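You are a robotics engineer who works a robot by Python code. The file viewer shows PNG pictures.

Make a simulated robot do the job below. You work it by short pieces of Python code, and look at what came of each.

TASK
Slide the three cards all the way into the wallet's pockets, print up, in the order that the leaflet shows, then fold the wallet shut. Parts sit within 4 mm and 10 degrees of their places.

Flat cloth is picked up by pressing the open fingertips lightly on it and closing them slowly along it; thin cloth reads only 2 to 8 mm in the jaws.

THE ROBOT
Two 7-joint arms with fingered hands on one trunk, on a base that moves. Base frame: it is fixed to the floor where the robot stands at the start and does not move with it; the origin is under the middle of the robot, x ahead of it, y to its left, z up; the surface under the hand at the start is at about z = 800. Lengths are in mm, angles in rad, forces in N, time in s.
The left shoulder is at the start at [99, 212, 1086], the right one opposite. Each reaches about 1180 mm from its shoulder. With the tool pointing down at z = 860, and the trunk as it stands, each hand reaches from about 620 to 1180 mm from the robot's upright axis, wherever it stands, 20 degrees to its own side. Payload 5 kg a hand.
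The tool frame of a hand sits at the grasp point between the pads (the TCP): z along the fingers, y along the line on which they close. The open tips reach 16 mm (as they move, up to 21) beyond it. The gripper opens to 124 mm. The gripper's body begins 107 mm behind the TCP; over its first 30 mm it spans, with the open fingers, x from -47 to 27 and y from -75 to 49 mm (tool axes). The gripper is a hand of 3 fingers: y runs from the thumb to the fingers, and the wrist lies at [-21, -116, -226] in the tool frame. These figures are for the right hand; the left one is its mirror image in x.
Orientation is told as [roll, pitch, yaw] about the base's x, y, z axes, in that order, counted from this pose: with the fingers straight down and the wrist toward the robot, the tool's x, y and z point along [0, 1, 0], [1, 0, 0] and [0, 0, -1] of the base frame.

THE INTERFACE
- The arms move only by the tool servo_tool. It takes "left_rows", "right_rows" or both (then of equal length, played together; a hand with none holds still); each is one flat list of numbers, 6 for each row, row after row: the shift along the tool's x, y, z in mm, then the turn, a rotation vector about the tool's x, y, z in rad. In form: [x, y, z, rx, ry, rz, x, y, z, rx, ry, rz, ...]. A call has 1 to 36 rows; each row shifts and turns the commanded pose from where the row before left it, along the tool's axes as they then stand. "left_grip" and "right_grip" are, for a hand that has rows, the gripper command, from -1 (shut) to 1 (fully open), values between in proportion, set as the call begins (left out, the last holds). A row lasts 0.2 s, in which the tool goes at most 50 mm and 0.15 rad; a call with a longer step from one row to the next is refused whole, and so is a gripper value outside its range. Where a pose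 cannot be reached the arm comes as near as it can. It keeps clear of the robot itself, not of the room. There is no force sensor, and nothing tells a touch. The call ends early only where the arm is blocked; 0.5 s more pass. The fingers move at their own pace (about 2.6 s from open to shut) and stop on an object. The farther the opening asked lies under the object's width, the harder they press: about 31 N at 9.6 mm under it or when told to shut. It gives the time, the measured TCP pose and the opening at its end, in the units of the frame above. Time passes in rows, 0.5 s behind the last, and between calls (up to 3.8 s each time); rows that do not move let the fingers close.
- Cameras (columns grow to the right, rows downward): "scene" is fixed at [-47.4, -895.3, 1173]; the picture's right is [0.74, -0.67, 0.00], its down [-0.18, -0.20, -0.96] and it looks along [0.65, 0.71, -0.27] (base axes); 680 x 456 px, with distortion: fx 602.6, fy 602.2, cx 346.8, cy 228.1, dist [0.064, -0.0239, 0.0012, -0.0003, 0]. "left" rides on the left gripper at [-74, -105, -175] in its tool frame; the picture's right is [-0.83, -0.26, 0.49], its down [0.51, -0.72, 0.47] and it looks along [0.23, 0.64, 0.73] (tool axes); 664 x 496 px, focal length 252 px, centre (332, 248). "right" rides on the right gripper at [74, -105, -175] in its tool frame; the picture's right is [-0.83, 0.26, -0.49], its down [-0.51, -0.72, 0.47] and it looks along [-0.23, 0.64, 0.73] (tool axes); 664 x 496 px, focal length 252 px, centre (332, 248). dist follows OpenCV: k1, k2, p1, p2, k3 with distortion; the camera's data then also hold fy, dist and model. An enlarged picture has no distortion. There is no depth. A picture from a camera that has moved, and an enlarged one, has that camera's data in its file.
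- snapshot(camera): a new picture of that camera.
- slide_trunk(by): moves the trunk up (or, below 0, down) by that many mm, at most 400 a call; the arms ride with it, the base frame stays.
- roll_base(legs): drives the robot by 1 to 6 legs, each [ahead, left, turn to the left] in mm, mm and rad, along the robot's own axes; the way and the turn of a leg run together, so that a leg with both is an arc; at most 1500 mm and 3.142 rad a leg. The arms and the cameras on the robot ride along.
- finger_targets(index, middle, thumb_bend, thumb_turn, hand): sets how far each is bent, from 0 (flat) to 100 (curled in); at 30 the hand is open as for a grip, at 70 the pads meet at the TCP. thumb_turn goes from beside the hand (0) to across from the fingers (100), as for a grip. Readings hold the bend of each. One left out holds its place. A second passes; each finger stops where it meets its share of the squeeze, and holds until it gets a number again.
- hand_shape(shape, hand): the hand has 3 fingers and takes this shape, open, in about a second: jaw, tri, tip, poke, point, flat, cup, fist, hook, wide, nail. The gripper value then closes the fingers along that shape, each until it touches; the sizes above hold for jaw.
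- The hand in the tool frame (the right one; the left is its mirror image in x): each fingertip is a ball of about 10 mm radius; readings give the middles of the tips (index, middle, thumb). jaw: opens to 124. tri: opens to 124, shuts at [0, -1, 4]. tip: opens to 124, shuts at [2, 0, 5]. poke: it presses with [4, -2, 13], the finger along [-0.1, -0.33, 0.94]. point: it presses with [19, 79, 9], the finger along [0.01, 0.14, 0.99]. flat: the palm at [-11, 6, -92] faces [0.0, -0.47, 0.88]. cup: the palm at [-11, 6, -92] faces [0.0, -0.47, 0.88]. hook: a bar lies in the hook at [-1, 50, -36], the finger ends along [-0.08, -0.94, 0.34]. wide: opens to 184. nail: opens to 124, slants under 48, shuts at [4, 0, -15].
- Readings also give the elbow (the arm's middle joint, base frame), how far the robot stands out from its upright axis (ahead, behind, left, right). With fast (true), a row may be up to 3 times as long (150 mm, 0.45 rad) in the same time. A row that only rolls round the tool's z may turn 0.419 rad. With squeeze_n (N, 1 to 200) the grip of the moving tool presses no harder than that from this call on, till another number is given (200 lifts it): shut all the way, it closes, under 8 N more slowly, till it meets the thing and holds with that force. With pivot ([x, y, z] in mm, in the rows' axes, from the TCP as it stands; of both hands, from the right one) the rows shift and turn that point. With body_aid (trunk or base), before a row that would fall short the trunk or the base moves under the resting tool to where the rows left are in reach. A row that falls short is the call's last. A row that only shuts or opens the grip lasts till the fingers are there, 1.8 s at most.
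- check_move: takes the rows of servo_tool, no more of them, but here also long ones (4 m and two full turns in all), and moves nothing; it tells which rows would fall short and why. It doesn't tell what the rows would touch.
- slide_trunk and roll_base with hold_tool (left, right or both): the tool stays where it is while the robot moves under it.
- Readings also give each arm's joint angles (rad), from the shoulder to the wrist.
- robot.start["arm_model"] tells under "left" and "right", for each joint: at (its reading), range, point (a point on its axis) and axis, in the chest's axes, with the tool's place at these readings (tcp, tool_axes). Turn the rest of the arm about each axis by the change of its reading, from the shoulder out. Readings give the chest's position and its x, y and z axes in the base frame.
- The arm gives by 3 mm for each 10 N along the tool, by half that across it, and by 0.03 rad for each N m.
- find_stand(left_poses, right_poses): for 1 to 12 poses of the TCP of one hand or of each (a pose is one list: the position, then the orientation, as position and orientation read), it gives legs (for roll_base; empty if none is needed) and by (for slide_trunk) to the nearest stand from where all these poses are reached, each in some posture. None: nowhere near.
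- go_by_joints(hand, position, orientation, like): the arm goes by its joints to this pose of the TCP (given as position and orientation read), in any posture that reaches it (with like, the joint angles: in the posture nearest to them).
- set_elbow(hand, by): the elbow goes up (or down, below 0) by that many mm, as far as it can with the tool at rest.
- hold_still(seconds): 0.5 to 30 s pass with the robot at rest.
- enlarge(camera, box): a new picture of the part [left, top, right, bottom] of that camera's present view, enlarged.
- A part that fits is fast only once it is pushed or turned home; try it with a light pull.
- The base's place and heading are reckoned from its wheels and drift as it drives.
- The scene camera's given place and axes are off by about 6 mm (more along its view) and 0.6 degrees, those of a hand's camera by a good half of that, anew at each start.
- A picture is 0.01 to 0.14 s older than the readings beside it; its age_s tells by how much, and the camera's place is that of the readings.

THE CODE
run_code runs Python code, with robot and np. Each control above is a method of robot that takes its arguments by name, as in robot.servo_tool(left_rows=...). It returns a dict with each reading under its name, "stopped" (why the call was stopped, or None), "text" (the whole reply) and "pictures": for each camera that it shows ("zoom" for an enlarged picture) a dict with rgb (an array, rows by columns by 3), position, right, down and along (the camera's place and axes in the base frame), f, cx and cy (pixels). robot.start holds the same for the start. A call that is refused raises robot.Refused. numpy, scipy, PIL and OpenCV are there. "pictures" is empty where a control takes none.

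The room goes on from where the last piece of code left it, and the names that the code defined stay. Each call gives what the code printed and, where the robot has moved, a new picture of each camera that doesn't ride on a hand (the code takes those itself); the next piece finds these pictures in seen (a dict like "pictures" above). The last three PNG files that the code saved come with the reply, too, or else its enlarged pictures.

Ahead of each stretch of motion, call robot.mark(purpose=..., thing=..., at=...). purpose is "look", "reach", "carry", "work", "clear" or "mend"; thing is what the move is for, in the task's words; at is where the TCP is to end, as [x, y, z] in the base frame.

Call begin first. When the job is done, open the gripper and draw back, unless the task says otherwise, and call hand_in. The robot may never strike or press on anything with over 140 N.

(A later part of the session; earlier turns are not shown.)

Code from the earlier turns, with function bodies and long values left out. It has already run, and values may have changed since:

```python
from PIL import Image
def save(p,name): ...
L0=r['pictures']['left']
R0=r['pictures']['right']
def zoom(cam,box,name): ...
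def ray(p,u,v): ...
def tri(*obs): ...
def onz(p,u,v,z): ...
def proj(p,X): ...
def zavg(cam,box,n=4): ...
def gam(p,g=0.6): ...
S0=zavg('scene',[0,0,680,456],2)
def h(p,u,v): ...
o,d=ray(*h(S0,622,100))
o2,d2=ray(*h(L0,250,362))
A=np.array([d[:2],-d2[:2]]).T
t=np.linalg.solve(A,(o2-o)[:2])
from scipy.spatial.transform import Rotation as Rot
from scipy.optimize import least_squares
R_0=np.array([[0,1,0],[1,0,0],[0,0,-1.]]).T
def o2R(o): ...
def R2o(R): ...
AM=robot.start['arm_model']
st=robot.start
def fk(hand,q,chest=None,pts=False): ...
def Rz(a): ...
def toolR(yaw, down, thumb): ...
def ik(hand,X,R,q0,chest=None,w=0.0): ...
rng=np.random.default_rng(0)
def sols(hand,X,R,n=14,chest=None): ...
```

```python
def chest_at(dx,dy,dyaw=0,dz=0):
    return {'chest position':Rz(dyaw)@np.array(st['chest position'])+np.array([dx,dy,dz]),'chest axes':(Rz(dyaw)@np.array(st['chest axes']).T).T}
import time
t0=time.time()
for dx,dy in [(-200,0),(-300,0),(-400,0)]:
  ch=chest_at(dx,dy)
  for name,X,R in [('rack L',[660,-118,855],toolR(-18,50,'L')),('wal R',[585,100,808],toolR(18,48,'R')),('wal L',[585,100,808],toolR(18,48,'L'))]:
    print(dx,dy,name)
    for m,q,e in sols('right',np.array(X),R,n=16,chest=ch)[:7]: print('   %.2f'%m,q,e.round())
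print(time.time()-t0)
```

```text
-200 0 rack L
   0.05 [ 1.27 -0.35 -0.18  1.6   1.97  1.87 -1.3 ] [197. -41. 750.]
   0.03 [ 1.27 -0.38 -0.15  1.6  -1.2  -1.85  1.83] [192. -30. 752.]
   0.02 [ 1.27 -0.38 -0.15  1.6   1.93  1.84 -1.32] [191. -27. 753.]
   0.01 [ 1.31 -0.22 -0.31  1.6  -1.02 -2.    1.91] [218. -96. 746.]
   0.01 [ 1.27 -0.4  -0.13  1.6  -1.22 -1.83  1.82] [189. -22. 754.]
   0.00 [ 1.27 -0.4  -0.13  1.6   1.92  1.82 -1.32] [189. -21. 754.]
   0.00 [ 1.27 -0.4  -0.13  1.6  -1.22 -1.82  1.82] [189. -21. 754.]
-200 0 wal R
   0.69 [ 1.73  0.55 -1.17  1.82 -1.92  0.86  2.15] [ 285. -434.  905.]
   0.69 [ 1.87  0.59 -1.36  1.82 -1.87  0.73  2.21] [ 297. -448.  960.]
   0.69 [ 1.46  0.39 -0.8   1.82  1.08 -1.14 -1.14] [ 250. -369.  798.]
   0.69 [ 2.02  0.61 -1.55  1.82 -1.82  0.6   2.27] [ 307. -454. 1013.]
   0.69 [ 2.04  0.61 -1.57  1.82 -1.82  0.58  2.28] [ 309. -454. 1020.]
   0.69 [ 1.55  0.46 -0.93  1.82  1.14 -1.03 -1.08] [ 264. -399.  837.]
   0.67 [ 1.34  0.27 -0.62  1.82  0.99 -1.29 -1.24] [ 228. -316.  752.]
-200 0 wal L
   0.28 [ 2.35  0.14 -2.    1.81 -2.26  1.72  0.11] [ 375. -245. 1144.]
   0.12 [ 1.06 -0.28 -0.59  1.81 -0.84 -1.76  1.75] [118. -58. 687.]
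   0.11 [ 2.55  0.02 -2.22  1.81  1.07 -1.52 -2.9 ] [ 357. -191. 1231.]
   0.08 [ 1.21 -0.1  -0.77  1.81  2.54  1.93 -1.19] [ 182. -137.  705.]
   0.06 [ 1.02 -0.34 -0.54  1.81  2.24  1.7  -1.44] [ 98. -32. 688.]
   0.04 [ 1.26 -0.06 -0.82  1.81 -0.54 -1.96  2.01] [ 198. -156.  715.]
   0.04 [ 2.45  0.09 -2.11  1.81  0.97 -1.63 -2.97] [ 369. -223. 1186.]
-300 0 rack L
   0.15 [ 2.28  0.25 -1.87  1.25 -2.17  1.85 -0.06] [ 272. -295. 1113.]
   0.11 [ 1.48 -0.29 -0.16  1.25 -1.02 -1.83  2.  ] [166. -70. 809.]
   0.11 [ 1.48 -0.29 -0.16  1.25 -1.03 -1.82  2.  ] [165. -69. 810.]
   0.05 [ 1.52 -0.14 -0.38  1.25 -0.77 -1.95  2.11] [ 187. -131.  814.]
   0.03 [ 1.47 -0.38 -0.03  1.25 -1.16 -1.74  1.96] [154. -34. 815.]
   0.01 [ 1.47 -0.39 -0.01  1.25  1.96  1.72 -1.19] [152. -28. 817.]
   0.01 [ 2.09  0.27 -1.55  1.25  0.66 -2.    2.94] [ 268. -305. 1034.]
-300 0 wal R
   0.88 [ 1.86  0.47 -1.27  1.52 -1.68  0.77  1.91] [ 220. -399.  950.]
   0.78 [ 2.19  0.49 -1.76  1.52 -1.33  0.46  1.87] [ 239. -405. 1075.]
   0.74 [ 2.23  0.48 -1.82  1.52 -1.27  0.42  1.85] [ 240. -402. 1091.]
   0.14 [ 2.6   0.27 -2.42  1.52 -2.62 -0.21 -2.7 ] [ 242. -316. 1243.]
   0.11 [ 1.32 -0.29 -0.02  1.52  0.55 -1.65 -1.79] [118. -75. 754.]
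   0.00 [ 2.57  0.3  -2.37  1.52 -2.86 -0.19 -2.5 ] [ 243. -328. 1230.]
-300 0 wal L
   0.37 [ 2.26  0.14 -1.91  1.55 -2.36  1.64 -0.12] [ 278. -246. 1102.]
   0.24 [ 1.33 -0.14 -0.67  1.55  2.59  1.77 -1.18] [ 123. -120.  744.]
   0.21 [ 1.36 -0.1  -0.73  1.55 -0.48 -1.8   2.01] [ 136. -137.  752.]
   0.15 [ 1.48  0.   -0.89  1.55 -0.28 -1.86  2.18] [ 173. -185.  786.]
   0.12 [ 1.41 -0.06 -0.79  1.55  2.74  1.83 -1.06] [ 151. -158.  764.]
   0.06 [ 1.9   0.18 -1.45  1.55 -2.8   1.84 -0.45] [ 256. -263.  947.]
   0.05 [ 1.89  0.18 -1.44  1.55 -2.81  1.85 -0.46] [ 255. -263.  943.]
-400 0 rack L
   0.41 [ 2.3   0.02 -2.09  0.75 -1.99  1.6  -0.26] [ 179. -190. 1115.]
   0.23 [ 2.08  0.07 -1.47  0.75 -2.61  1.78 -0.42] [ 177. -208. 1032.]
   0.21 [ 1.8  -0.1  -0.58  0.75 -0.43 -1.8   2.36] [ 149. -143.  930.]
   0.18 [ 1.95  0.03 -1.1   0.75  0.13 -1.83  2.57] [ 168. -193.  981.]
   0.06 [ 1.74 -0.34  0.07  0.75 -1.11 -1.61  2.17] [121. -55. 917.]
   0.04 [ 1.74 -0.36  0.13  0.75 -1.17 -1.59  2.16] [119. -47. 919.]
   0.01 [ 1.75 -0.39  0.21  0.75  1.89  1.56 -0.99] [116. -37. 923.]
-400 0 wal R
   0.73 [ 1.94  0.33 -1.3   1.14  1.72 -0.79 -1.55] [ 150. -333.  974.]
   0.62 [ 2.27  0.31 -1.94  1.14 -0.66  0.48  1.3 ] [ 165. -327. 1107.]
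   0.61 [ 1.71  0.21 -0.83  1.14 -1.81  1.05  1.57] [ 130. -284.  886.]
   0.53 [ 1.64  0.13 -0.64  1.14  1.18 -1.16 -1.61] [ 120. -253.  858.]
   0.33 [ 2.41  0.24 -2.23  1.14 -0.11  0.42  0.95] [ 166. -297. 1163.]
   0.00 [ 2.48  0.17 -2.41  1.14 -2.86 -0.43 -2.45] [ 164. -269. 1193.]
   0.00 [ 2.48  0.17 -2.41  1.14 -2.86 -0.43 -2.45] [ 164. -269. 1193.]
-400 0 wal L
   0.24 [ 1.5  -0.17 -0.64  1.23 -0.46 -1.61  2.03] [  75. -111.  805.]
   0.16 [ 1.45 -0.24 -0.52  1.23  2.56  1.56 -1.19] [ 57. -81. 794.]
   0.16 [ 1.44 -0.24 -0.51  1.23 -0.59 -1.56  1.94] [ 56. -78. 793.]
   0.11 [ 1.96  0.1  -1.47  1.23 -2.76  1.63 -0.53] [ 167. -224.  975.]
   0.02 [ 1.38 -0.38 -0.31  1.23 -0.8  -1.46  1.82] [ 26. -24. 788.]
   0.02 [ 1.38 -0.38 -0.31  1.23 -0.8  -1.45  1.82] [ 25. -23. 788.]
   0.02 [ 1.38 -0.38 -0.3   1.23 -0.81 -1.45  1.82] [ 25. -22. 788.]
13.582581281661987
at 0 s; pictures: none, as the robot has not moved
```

```python
def rel_rows(X0,R0_,poses):
    rows=[];X=np.array(X0,float);R=R0_
    for Xn,Rn in poses:
        rows+=list(R.T@(np.array(Xn)-X))+list(Rot.from_matrix(R.T@Rn).as_rotvec());X=np.array(Xn,float);R=Rn
    return [float(v) for v in rows]
def rollR(yaw,down,roll):
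    # roll 0: thumb under (start-like), +90: thumb right, -90: thumb left
    z=np.array([np.cos(np.radians(down)),0,-np.sin(np.radians(down))])
    y0=np.array([np.sin(np.radians(down)),0,np.cos(np.radians(down))])
    y=np.cos(np.radians(roll))*y0+np.sin(np.radians(roll))*np.array([0,1.,0])
    return Rz(yaw)@np.array([np.cross(y,z),y,z]).T
def cycle(sgn):
    P=[([600,-100,950],rollR(-18,50,90*sgn)),([660,-118,855],rollR(-18,50,90*sgn)),([660,-118,920],rollR(-18,50,90*sgn)),
    ([620,-60,940],rollR(-9,50,45*sgn)),([590,0,940],rollR(0,50,0)),([570,50,910],rollR(9,50,-45*sgn)),([560,90,840],rollR(18,48,-90*sgn)),([585,100,808],rollR(18,48,-90*sgn)),([640,120,812],rollR(18,48,-90*sgn)),
    ([570,50,910],rollR(9,50,-45*sgn)),([560,0,940],rollR(0,50,0)),([550,-60,940],rollR(-9,50,45*sgn)),([570,-88,855],rollR(-18,50,90*sgn))]
    return P
for hand in('right','left'):
  for dx,dy in [(200,0),(300,0),(380,0),(300,150)]:
    P=[(np.array(X)+[dx,dy,0],R) for X,R in cycle(1)]
    r=robot.check_move(**{hand+'_rows':rel_rows(st[hand+'_position'],o2R(st[hand+'_orientation']),P)})
    print(hand,dx,dy,r['text'])
print(r.keys())
```

```text
right 200 0 right hand would fall short: row 6, 7, 8, 9, 10, 11 (row 6: joint 2 at its end (1 is at the shoulder); short by 51.0 mm and 0.559 rad; another posture of the arm reaches the last pose; with body_aid the robot looks for a place from which the rows are in reach)
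right fingertips at the last pose, as now bent (base frame): [[788.0, -19.0, 846.0], [807.0, -25.0, 861.0], [749.0, -157.0, 853.0]]
right 300 0 right hand would fall short: row 6, 7, 8, 9, 10, 11 (row 6: joint 2 at its end (1 is at the shoulder); short by 64.0 mm and 0.681 rad; another posture of the arm reaches the last pose; with body_aid the robot looks for a place from which the rows are in reach)
right fingertips at the last pose, as now bent (base frame): [[888.0, -19.0, 846.0], [907.0, -24.0, 861.0], [849.0, -157.0, 853.0]]
right 380 0 right hand would fall short: row 2, 3, 5, 6, 7, 8, 9, 10, 11 (row 2: joint 2 at its end (1 is at the shoulder); short by 7.0 mm and 0.0 rad; another posture of the arm reaches the last pose; with body_aid the robot looks for a place from which the rows are in reach)
right fingertips at the last pose, as now bent (base frame): [[968.0, -19.0, 846.0], [987.0, -24.0, 861.0], [929.0, -157.0, 853.0]]
right 300 150 right hand would fall short: row 1, 2, 3, 4, 5, 6, 7, 8, 9, 10, 11, 12, 13 (row 1: joint 2 at its end (1 is at the shoulder); short by 48.0 mm and 0.175 rad; another posture of the arm reaches the last pose; with body_aid the robot looks for a place from which the rows are in reach)
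right fingertips at the last pose, as now bent (base frame): [[888.0, 131.0, 846.0], [907.0, 126.0, 861.0], [849.0, -7.0, 853.0]]
left 200 0 every row is in reach
left fingertips at the last pose, as now bent (base frame): [[801.0, -24.0, 858.0], [784.0, -19.0, 841.0], [749.0, -158.0, 854.0]]
left 300 0 every row is in reach
left fingertips at the last pose, as now bent (base frame): [[901.0, -24.0, 858.0], [884.0, -19.0, 841.0], [849.0, -158.0, 854.0]]
left 380 0 every row is in reach
left fingertips at the last pose, as now bent (base frame): [[981.0, -24.0, 858.0], [964.0, -19.0, 841.0], [929.0, -158.0, 853.0]]
left 300 150 every row is in reach
left fingertips at the last pose, as now bent (base frame): [[901.0, 126.0, 858.0], [884.0, 131.0, 841.0], [849.0, -8.0, 854.0]]
dict_keys(['stopped', 'text', 'every row is in reach', 'left fingertips at the last pose, as now bent (base frame)', 'pictures'])
at 0 s; pictures: scene
```

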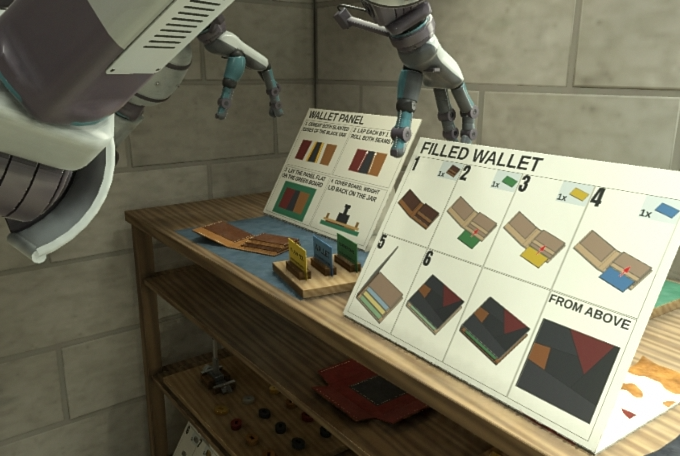

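```python
PIC={}
PIC['L0a']=zavg('left',[478,296,589,379],3)
PIC['L0b']=zavg('left',[440,335,551,418],3)
PIC['L0c']=zavg('left',[380,375,520,480],3)
PIC['R0a']=zavg('right',[75,275,186,358],3)
PIC['R0b']=zavg('right',[20,310,131,393],3)
PIC['R0c']=zavg('right',[0,355,111,438],3)
PIC['S0w']=zavg('scene',[190,205,303,281],3)
PIC['S0c']=zavg('scene',[262,222,375,298],3)
for k,n in(('L0a','a'),('L0b','b'),('R0b','c')):
    Image.fromarray(gam(PIC[k],0.7)).resize((1328,992),Image.BICUBIC).save(n+'.png')
def chest_at(dx,dy,dyaw=0,dz=0):
    return {'chest position':Rz(dyaw)@np.array(st['chest position'])+np.array([dx,dy,dz]),'chest axes':(Rz(dyaw)@np.array(st['chest axes']).T).T}
for dx,dy in [(-150,-150),(-230,-150)]:
  ch=chest_at(dx,dy)
  for name,X,R in [('green R',[660,-118,855],toolR(-18,50,'R')),('yel R',[570,-88,855],toolR(-18,50,'R')),('mid',[570,0,930],rollR(0,50,0)),('wal L',[585,100,808],toolR(18,48,'L'))]:
    print(dx,dy,name)
    for m,q,e in [s for s in sols('left',np.array(X),R,n=22,chest=ch) if s[1][5]<0 and s[1][0]>0.5][:5]: print('   %.2f'%m,q,e.round())
```

```text
-150 -150 green R
   0.11 [ 2.08  0.49 -1.59  1.95  0.58 -1.89  2.82] [ 385.  256. 1031.]
   0.04 [ 2.26  0.47 -1.79  1.95  0.73 -1.79  2.96] [ 392.  249. 1103.]
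   0.01 [ 2.72  0.23 -2.34  1.95  1.06 -1.37 -2.99] [ 373.  148. 1297.]
   0.00 [ 2.71  0.24 -2.33  1.95  1.05 -1.38 -3.  ] [ 374.  151. 1294.]
   0.00 [ 1.05 -0.4  -0.25  1.95 -0.89 -1.63  1.36] [ 160. -131.  701.]
-150 -150 yel R
   0.12 [ 0.94 -0.29 -0.36  2.19 -0.86 -1.77  1.34] [119. -85. 662.]
   0.11 [ 0.94 -0.29 -0.36  2.19 -0.86 -1.77  1.34] [119. -85. 662.]
   0.01 [ 0.9  -0.39 -0.3   2.19 -0.92 -1.68  1.26] [  98. -131.  673.]
   0.00 [ 1.08  0.   -0.53  2.19 -0.62 -2.    1.6 ] [184.  46. 668.]
   0.00 [ 0.89 -0.4  -0.3   2.19 -0.92 -1.67  1.26] [  97. -133.  674.]
-150 -150 mid
   0.09 [ 1.42  0.88 -0.86  2.42  0.03 -1.43  1.14] [199. 413. 872.]
   0.09 [ 1.63  0.96 -1.11  2.42  0.05 -1.42  1.3 ] [211. 437. 939.]
   0.09 [ 1.21  0.72 -0.61  2.42 -0.   -1.43  0.9 ] [181. 361. 790.]
   0.09 [ 1.18  0.67 -0.56  2.42 -0.01 -1.43  0.85] [176. 346. 773.]
   0.09 [ 2.11  1.02 -1.63  2.42  0.08 -1.4   1.59] [ 231.  451. 1058.]
-150 -150 wal L
   0.34 [ 1.4   1.16 -0.87  2.18  0.9  -0.83 -0.48] [119. 489. 947.]
   0.34 [ 1.18  1.05 -0.59  2.18  0.91 -0.95 -0.61] [111. 466. 883.]
   0.34 [ 1.09  0.95 -0.44  2.18  0.9  -1.05 -0.7 ] [107. 443. 840.]
   0.34 [ 1.04  0.88 -0.35  2.18  0.89 -1.11 -0.75] [106. 424. 812.]
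   0.34 [ 1.02  0.84 -0.31  2.18  0.89 -1.14 -0.78] [105. 412. 797.]
-230 -150 green R
   0.22 [ 1.3  -0.06 -0.47  1.73 -0.52 -1.79  1.7 ] [190.  17. 732.]
   0.16 [ 1.36  0.04 -0.57  1.73 -0.39 -1.84  1.82] [210.  62. 748.]
   0.11 [ 1.47  0.18 -0.75  1.73 -0.19 -1.9   2.01] [240. 124. 787.]
   0.01 [ 1.19 -0.39 -0.17  1.73 -0.84 -1.55  1.42] [ 134. -124.  732.]
   0.00 [ 1.19 -0.4  -0.16  1.73 -0.85 -1.54  1.41] [ 132. -129.  733.]
-230 -150 yel R
   0.17 [ 1.12 -0.11 -0.4   2.   -0.65 -1.84  1.54] [123.  -3. 684.]
   0.09 [ 2.01  0.56 -1.51  2.    0.53 -1.92  2.76] [ 288.  285. 1007.]
   0.04 [ 2.76  0.26 -2.4   2.    1.04 -1.34 -2.96] [ 281.  164. 1312.]
   0.02 [ 1.03 -0.39 -0.21  2.   -0.86 -1.62  1.31] [  74. -125.  695.]
   0.00 [ 1.78  0.52 -1.25  2.    0.32 -2.01  2.55] [269. 270. 919.]
-230 -150 mid
   0.29 [ 1.54  0.84 -0.93  2.23  0.06 -1.3   1.15] [151. 400. 893.]
   0.29 [ 1.58  0.86 -0.99  2.23  0.07 -1.3   1.19] [153. 406. 908.]
   0.29 [ 1.44  0.79 -0.82  2.23  0.05 -1.31  1.05] [145. 383. 859.]
   0.29 [ 1.94  0.95 -1.41  2.23  0.1  -1.28  1.45] [ 168.  431. 1012.]
   0.02 [ 1.04 -0.38  0.12  2.23 -0.13 -1.25 -0.34] [  80. -111.  692.]
-230 -150 wal L
   0.54 [ 2.22  1.11 -1.81  1.97  0.93 -0.53 -0.28] [ 115.  475. 1083.]
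   0.54 [ 2.36  1.09 -1.98  1.97  0.89 -0.47 -0.19] [ 121.  471. 1111.]
   0.54 [ 1.11  0.62 -0.25  1.97  0.85 -1.25 -0.98] [ 84. 333. 754.]
   0.54 [ 1.09  0.52 -0.16  1.97  0.81 -1.34 -1.06] [ 87. 293. 727.]
at 0 s; pictures: a.png, b.png, c.png
```

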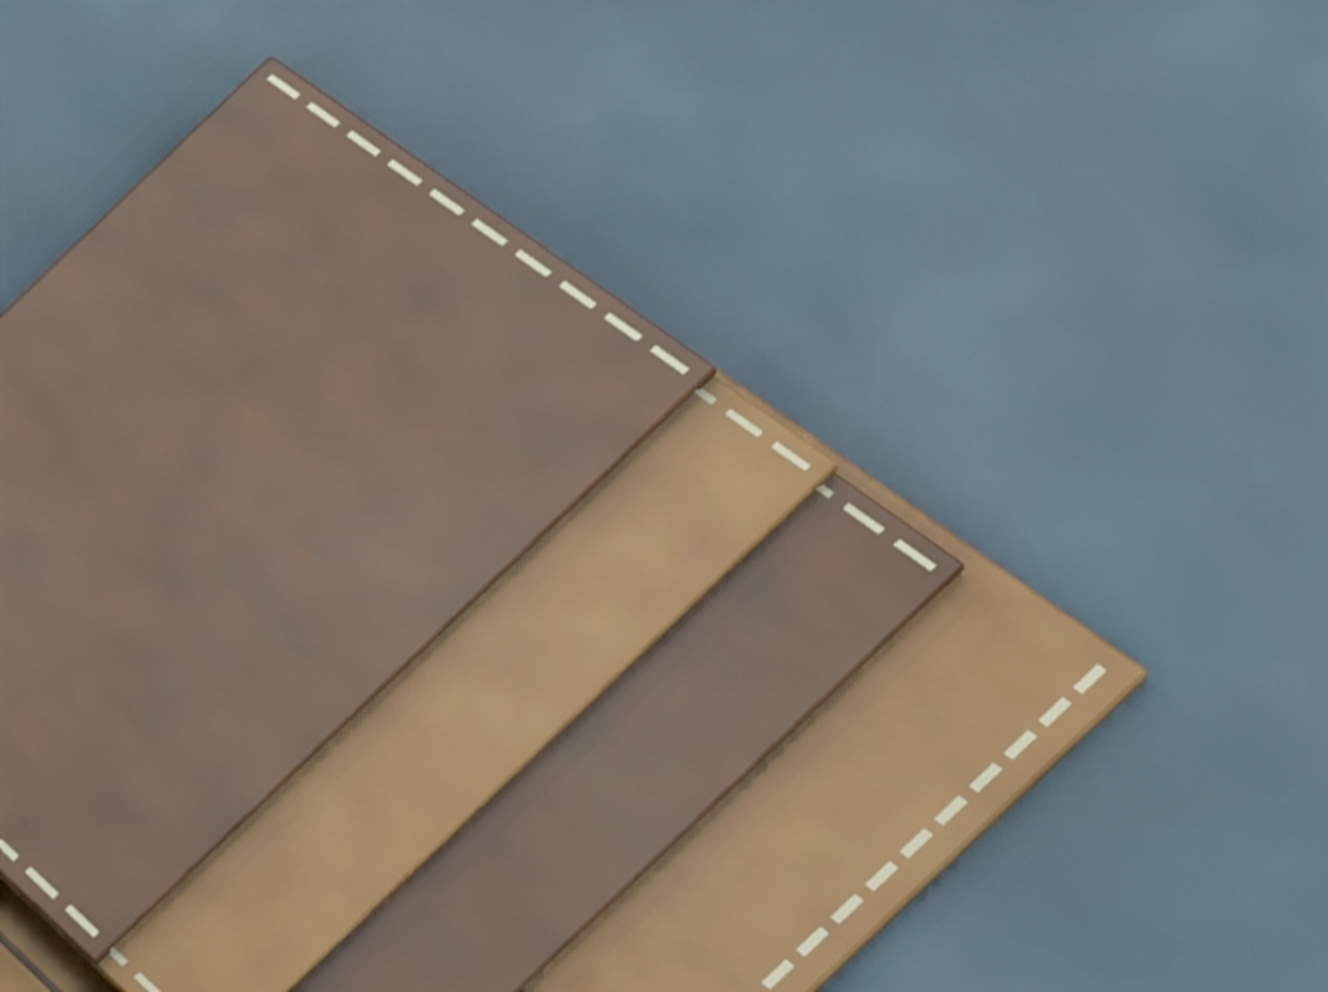

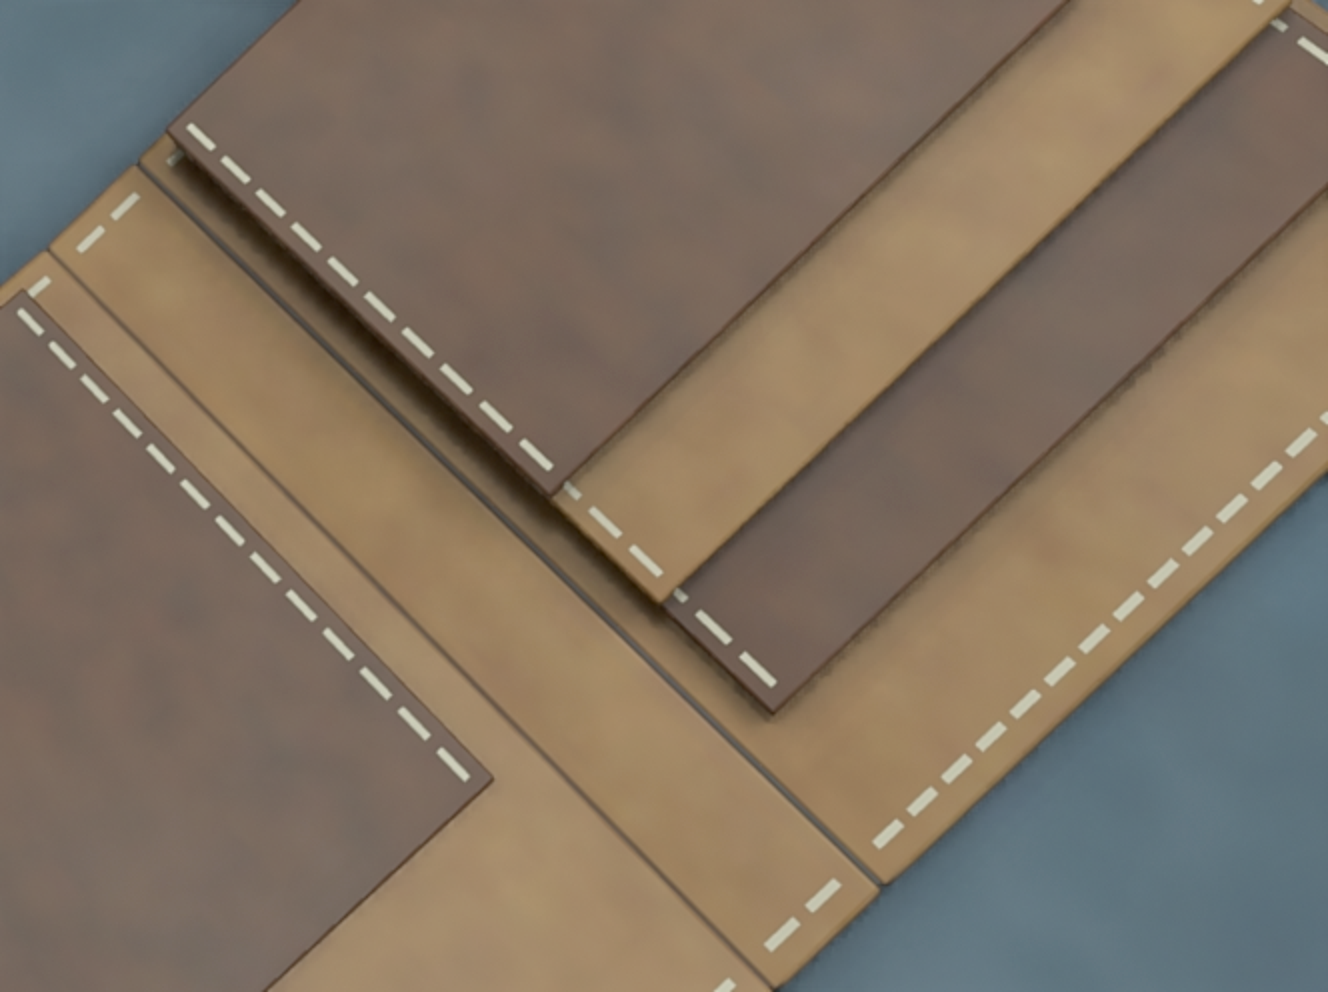

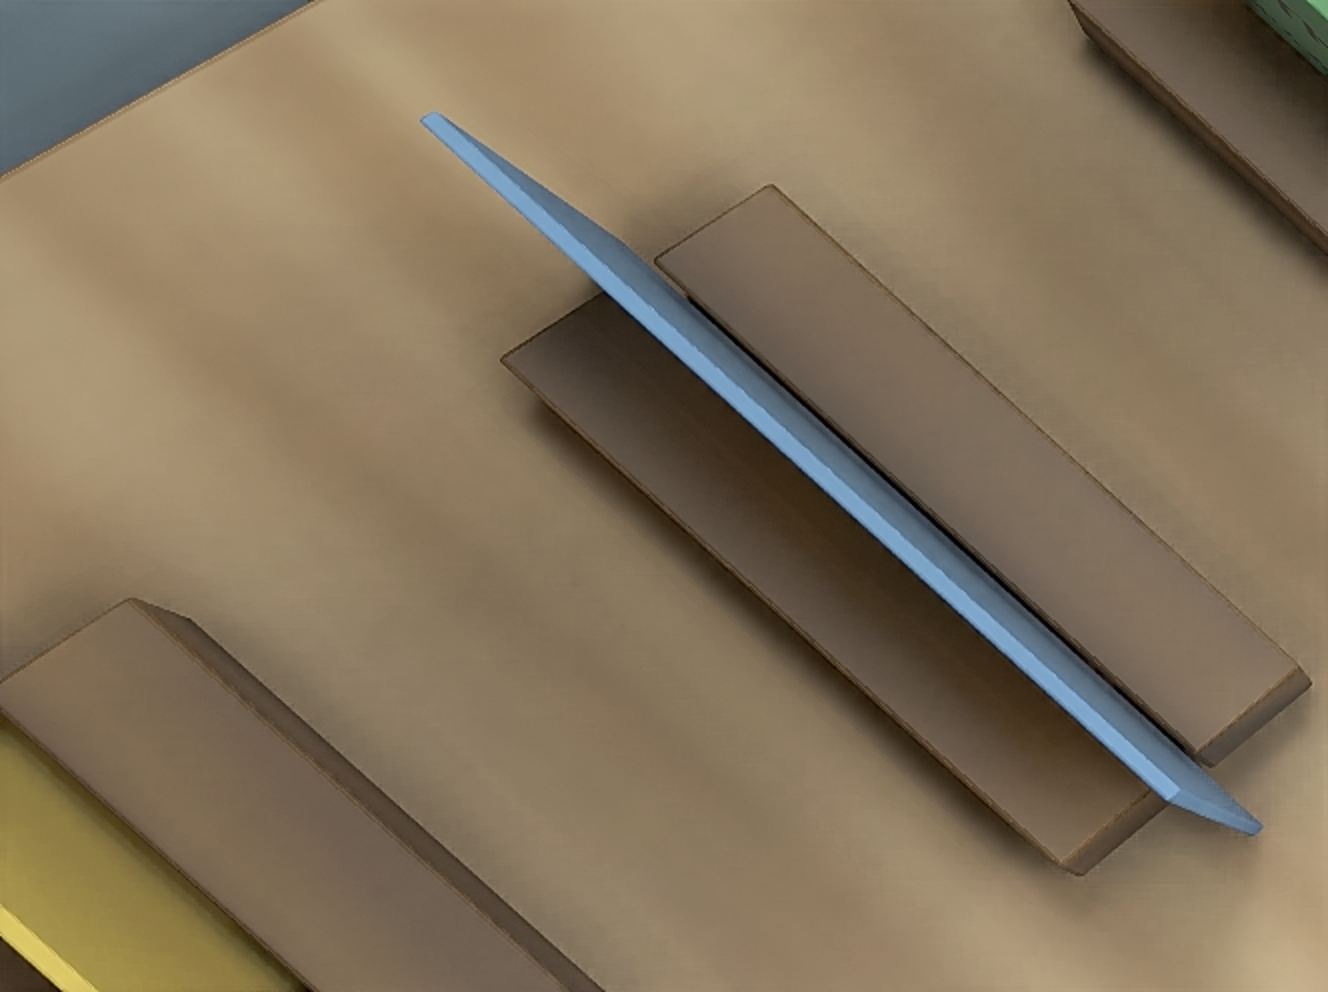

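```python
def show(p,n,g=0.7,s=2):
    a=gam(p,g); Image.fromarray(a).resize((a.shape[1]*s,a.shape[0]*s),Image.BICUBIC).save(n+'.png')
show(PIC['S0w'],'a');show(PIC['S0c'],'b');show(PIC['R0a'],'c')
```

```text
at 0 s; pictures: a.png, b.png, c.png
```

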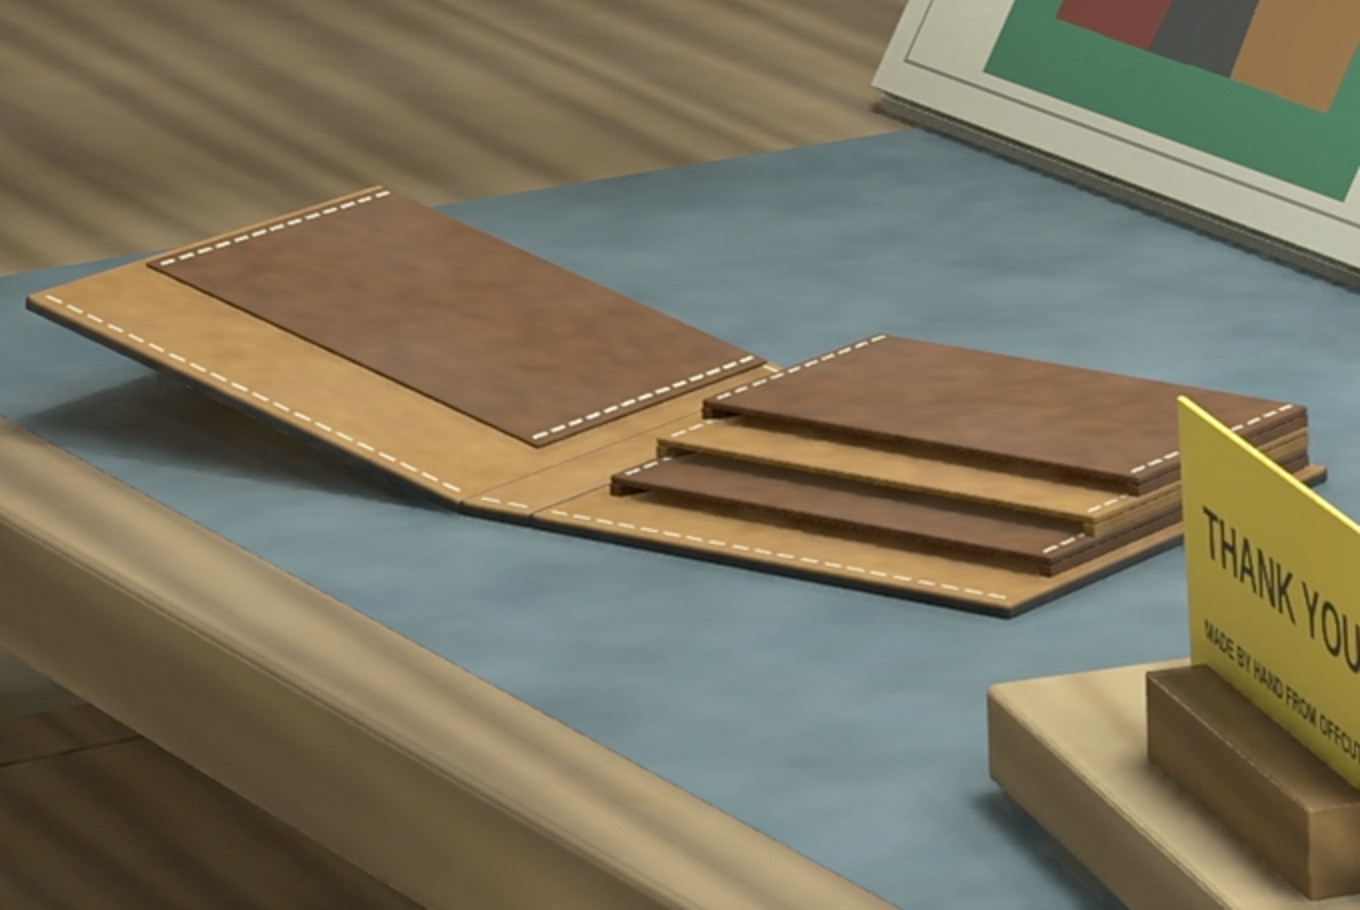

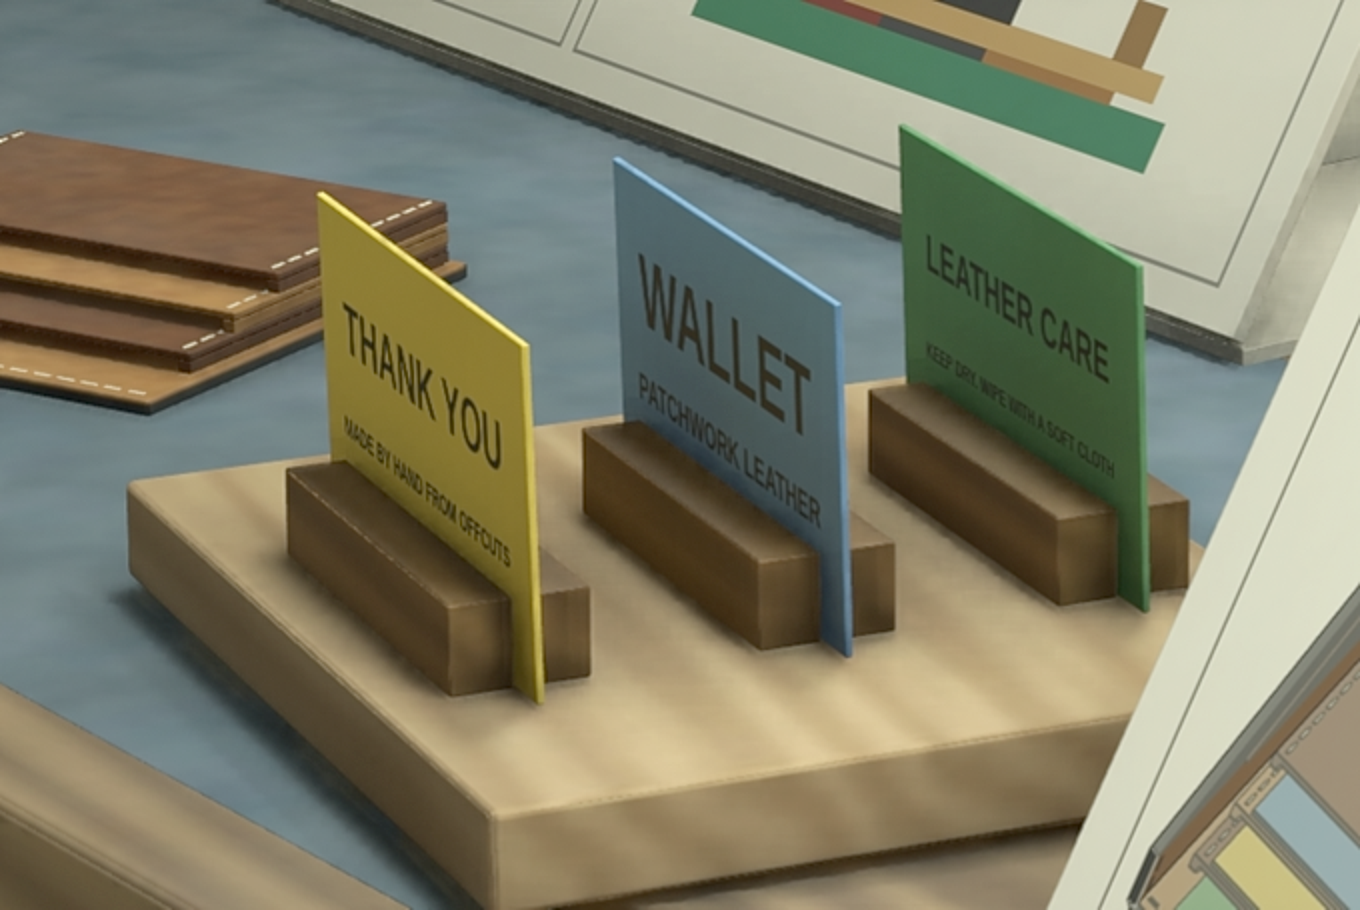

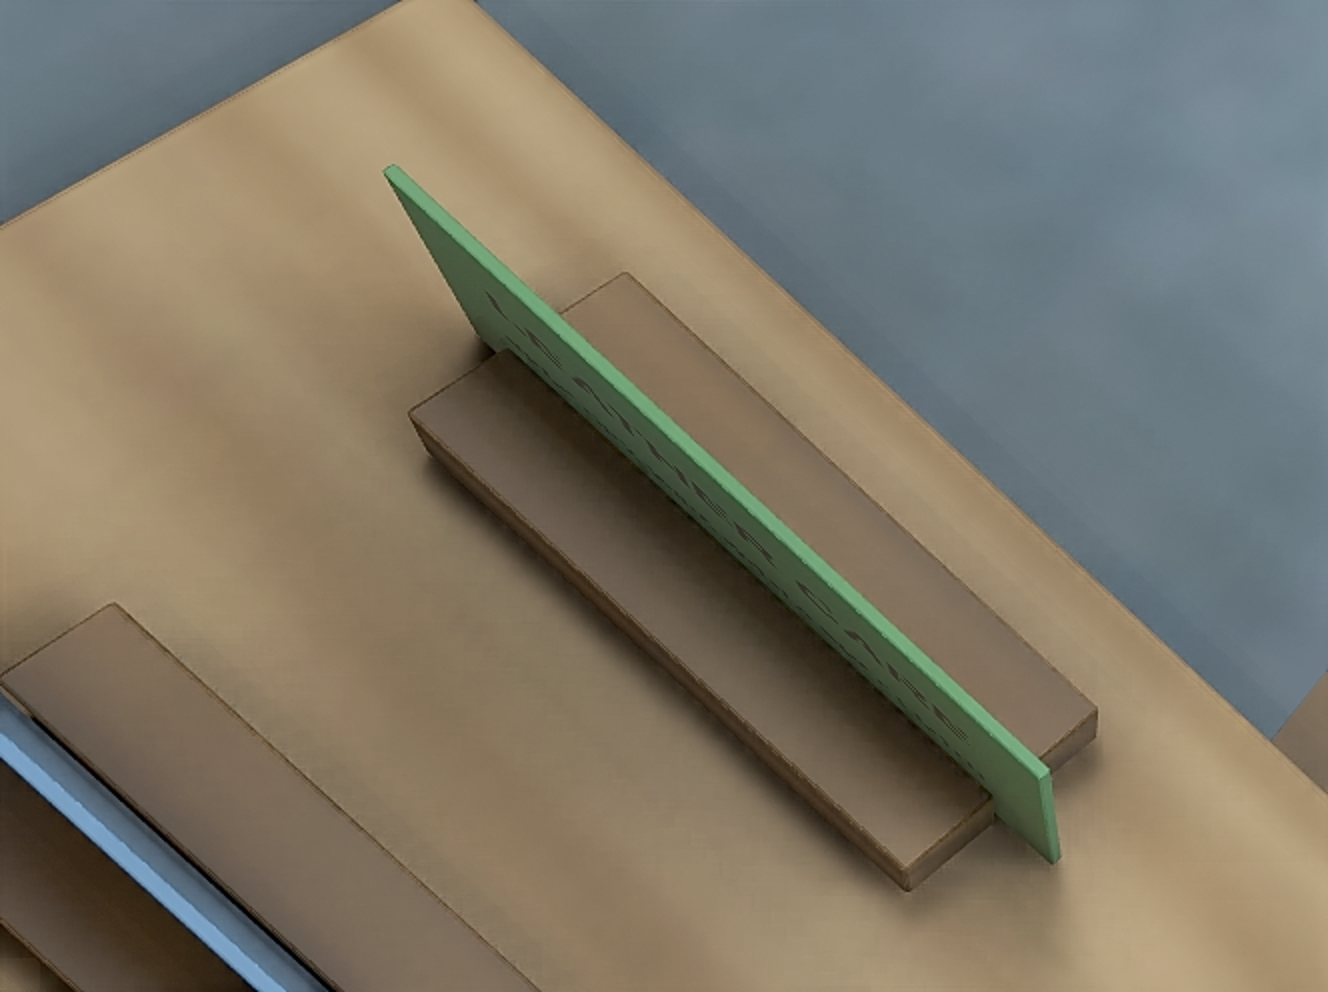

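```python
PIC['L0d']=zavg('left',[553,235,664,345],2)
show(PIC['R0c'],'a');show(PIC['L0c'],'b');show(PIC['L0d'],'c')
```

```text
at 0 s; pictures: a.png, b.png, c.png
```

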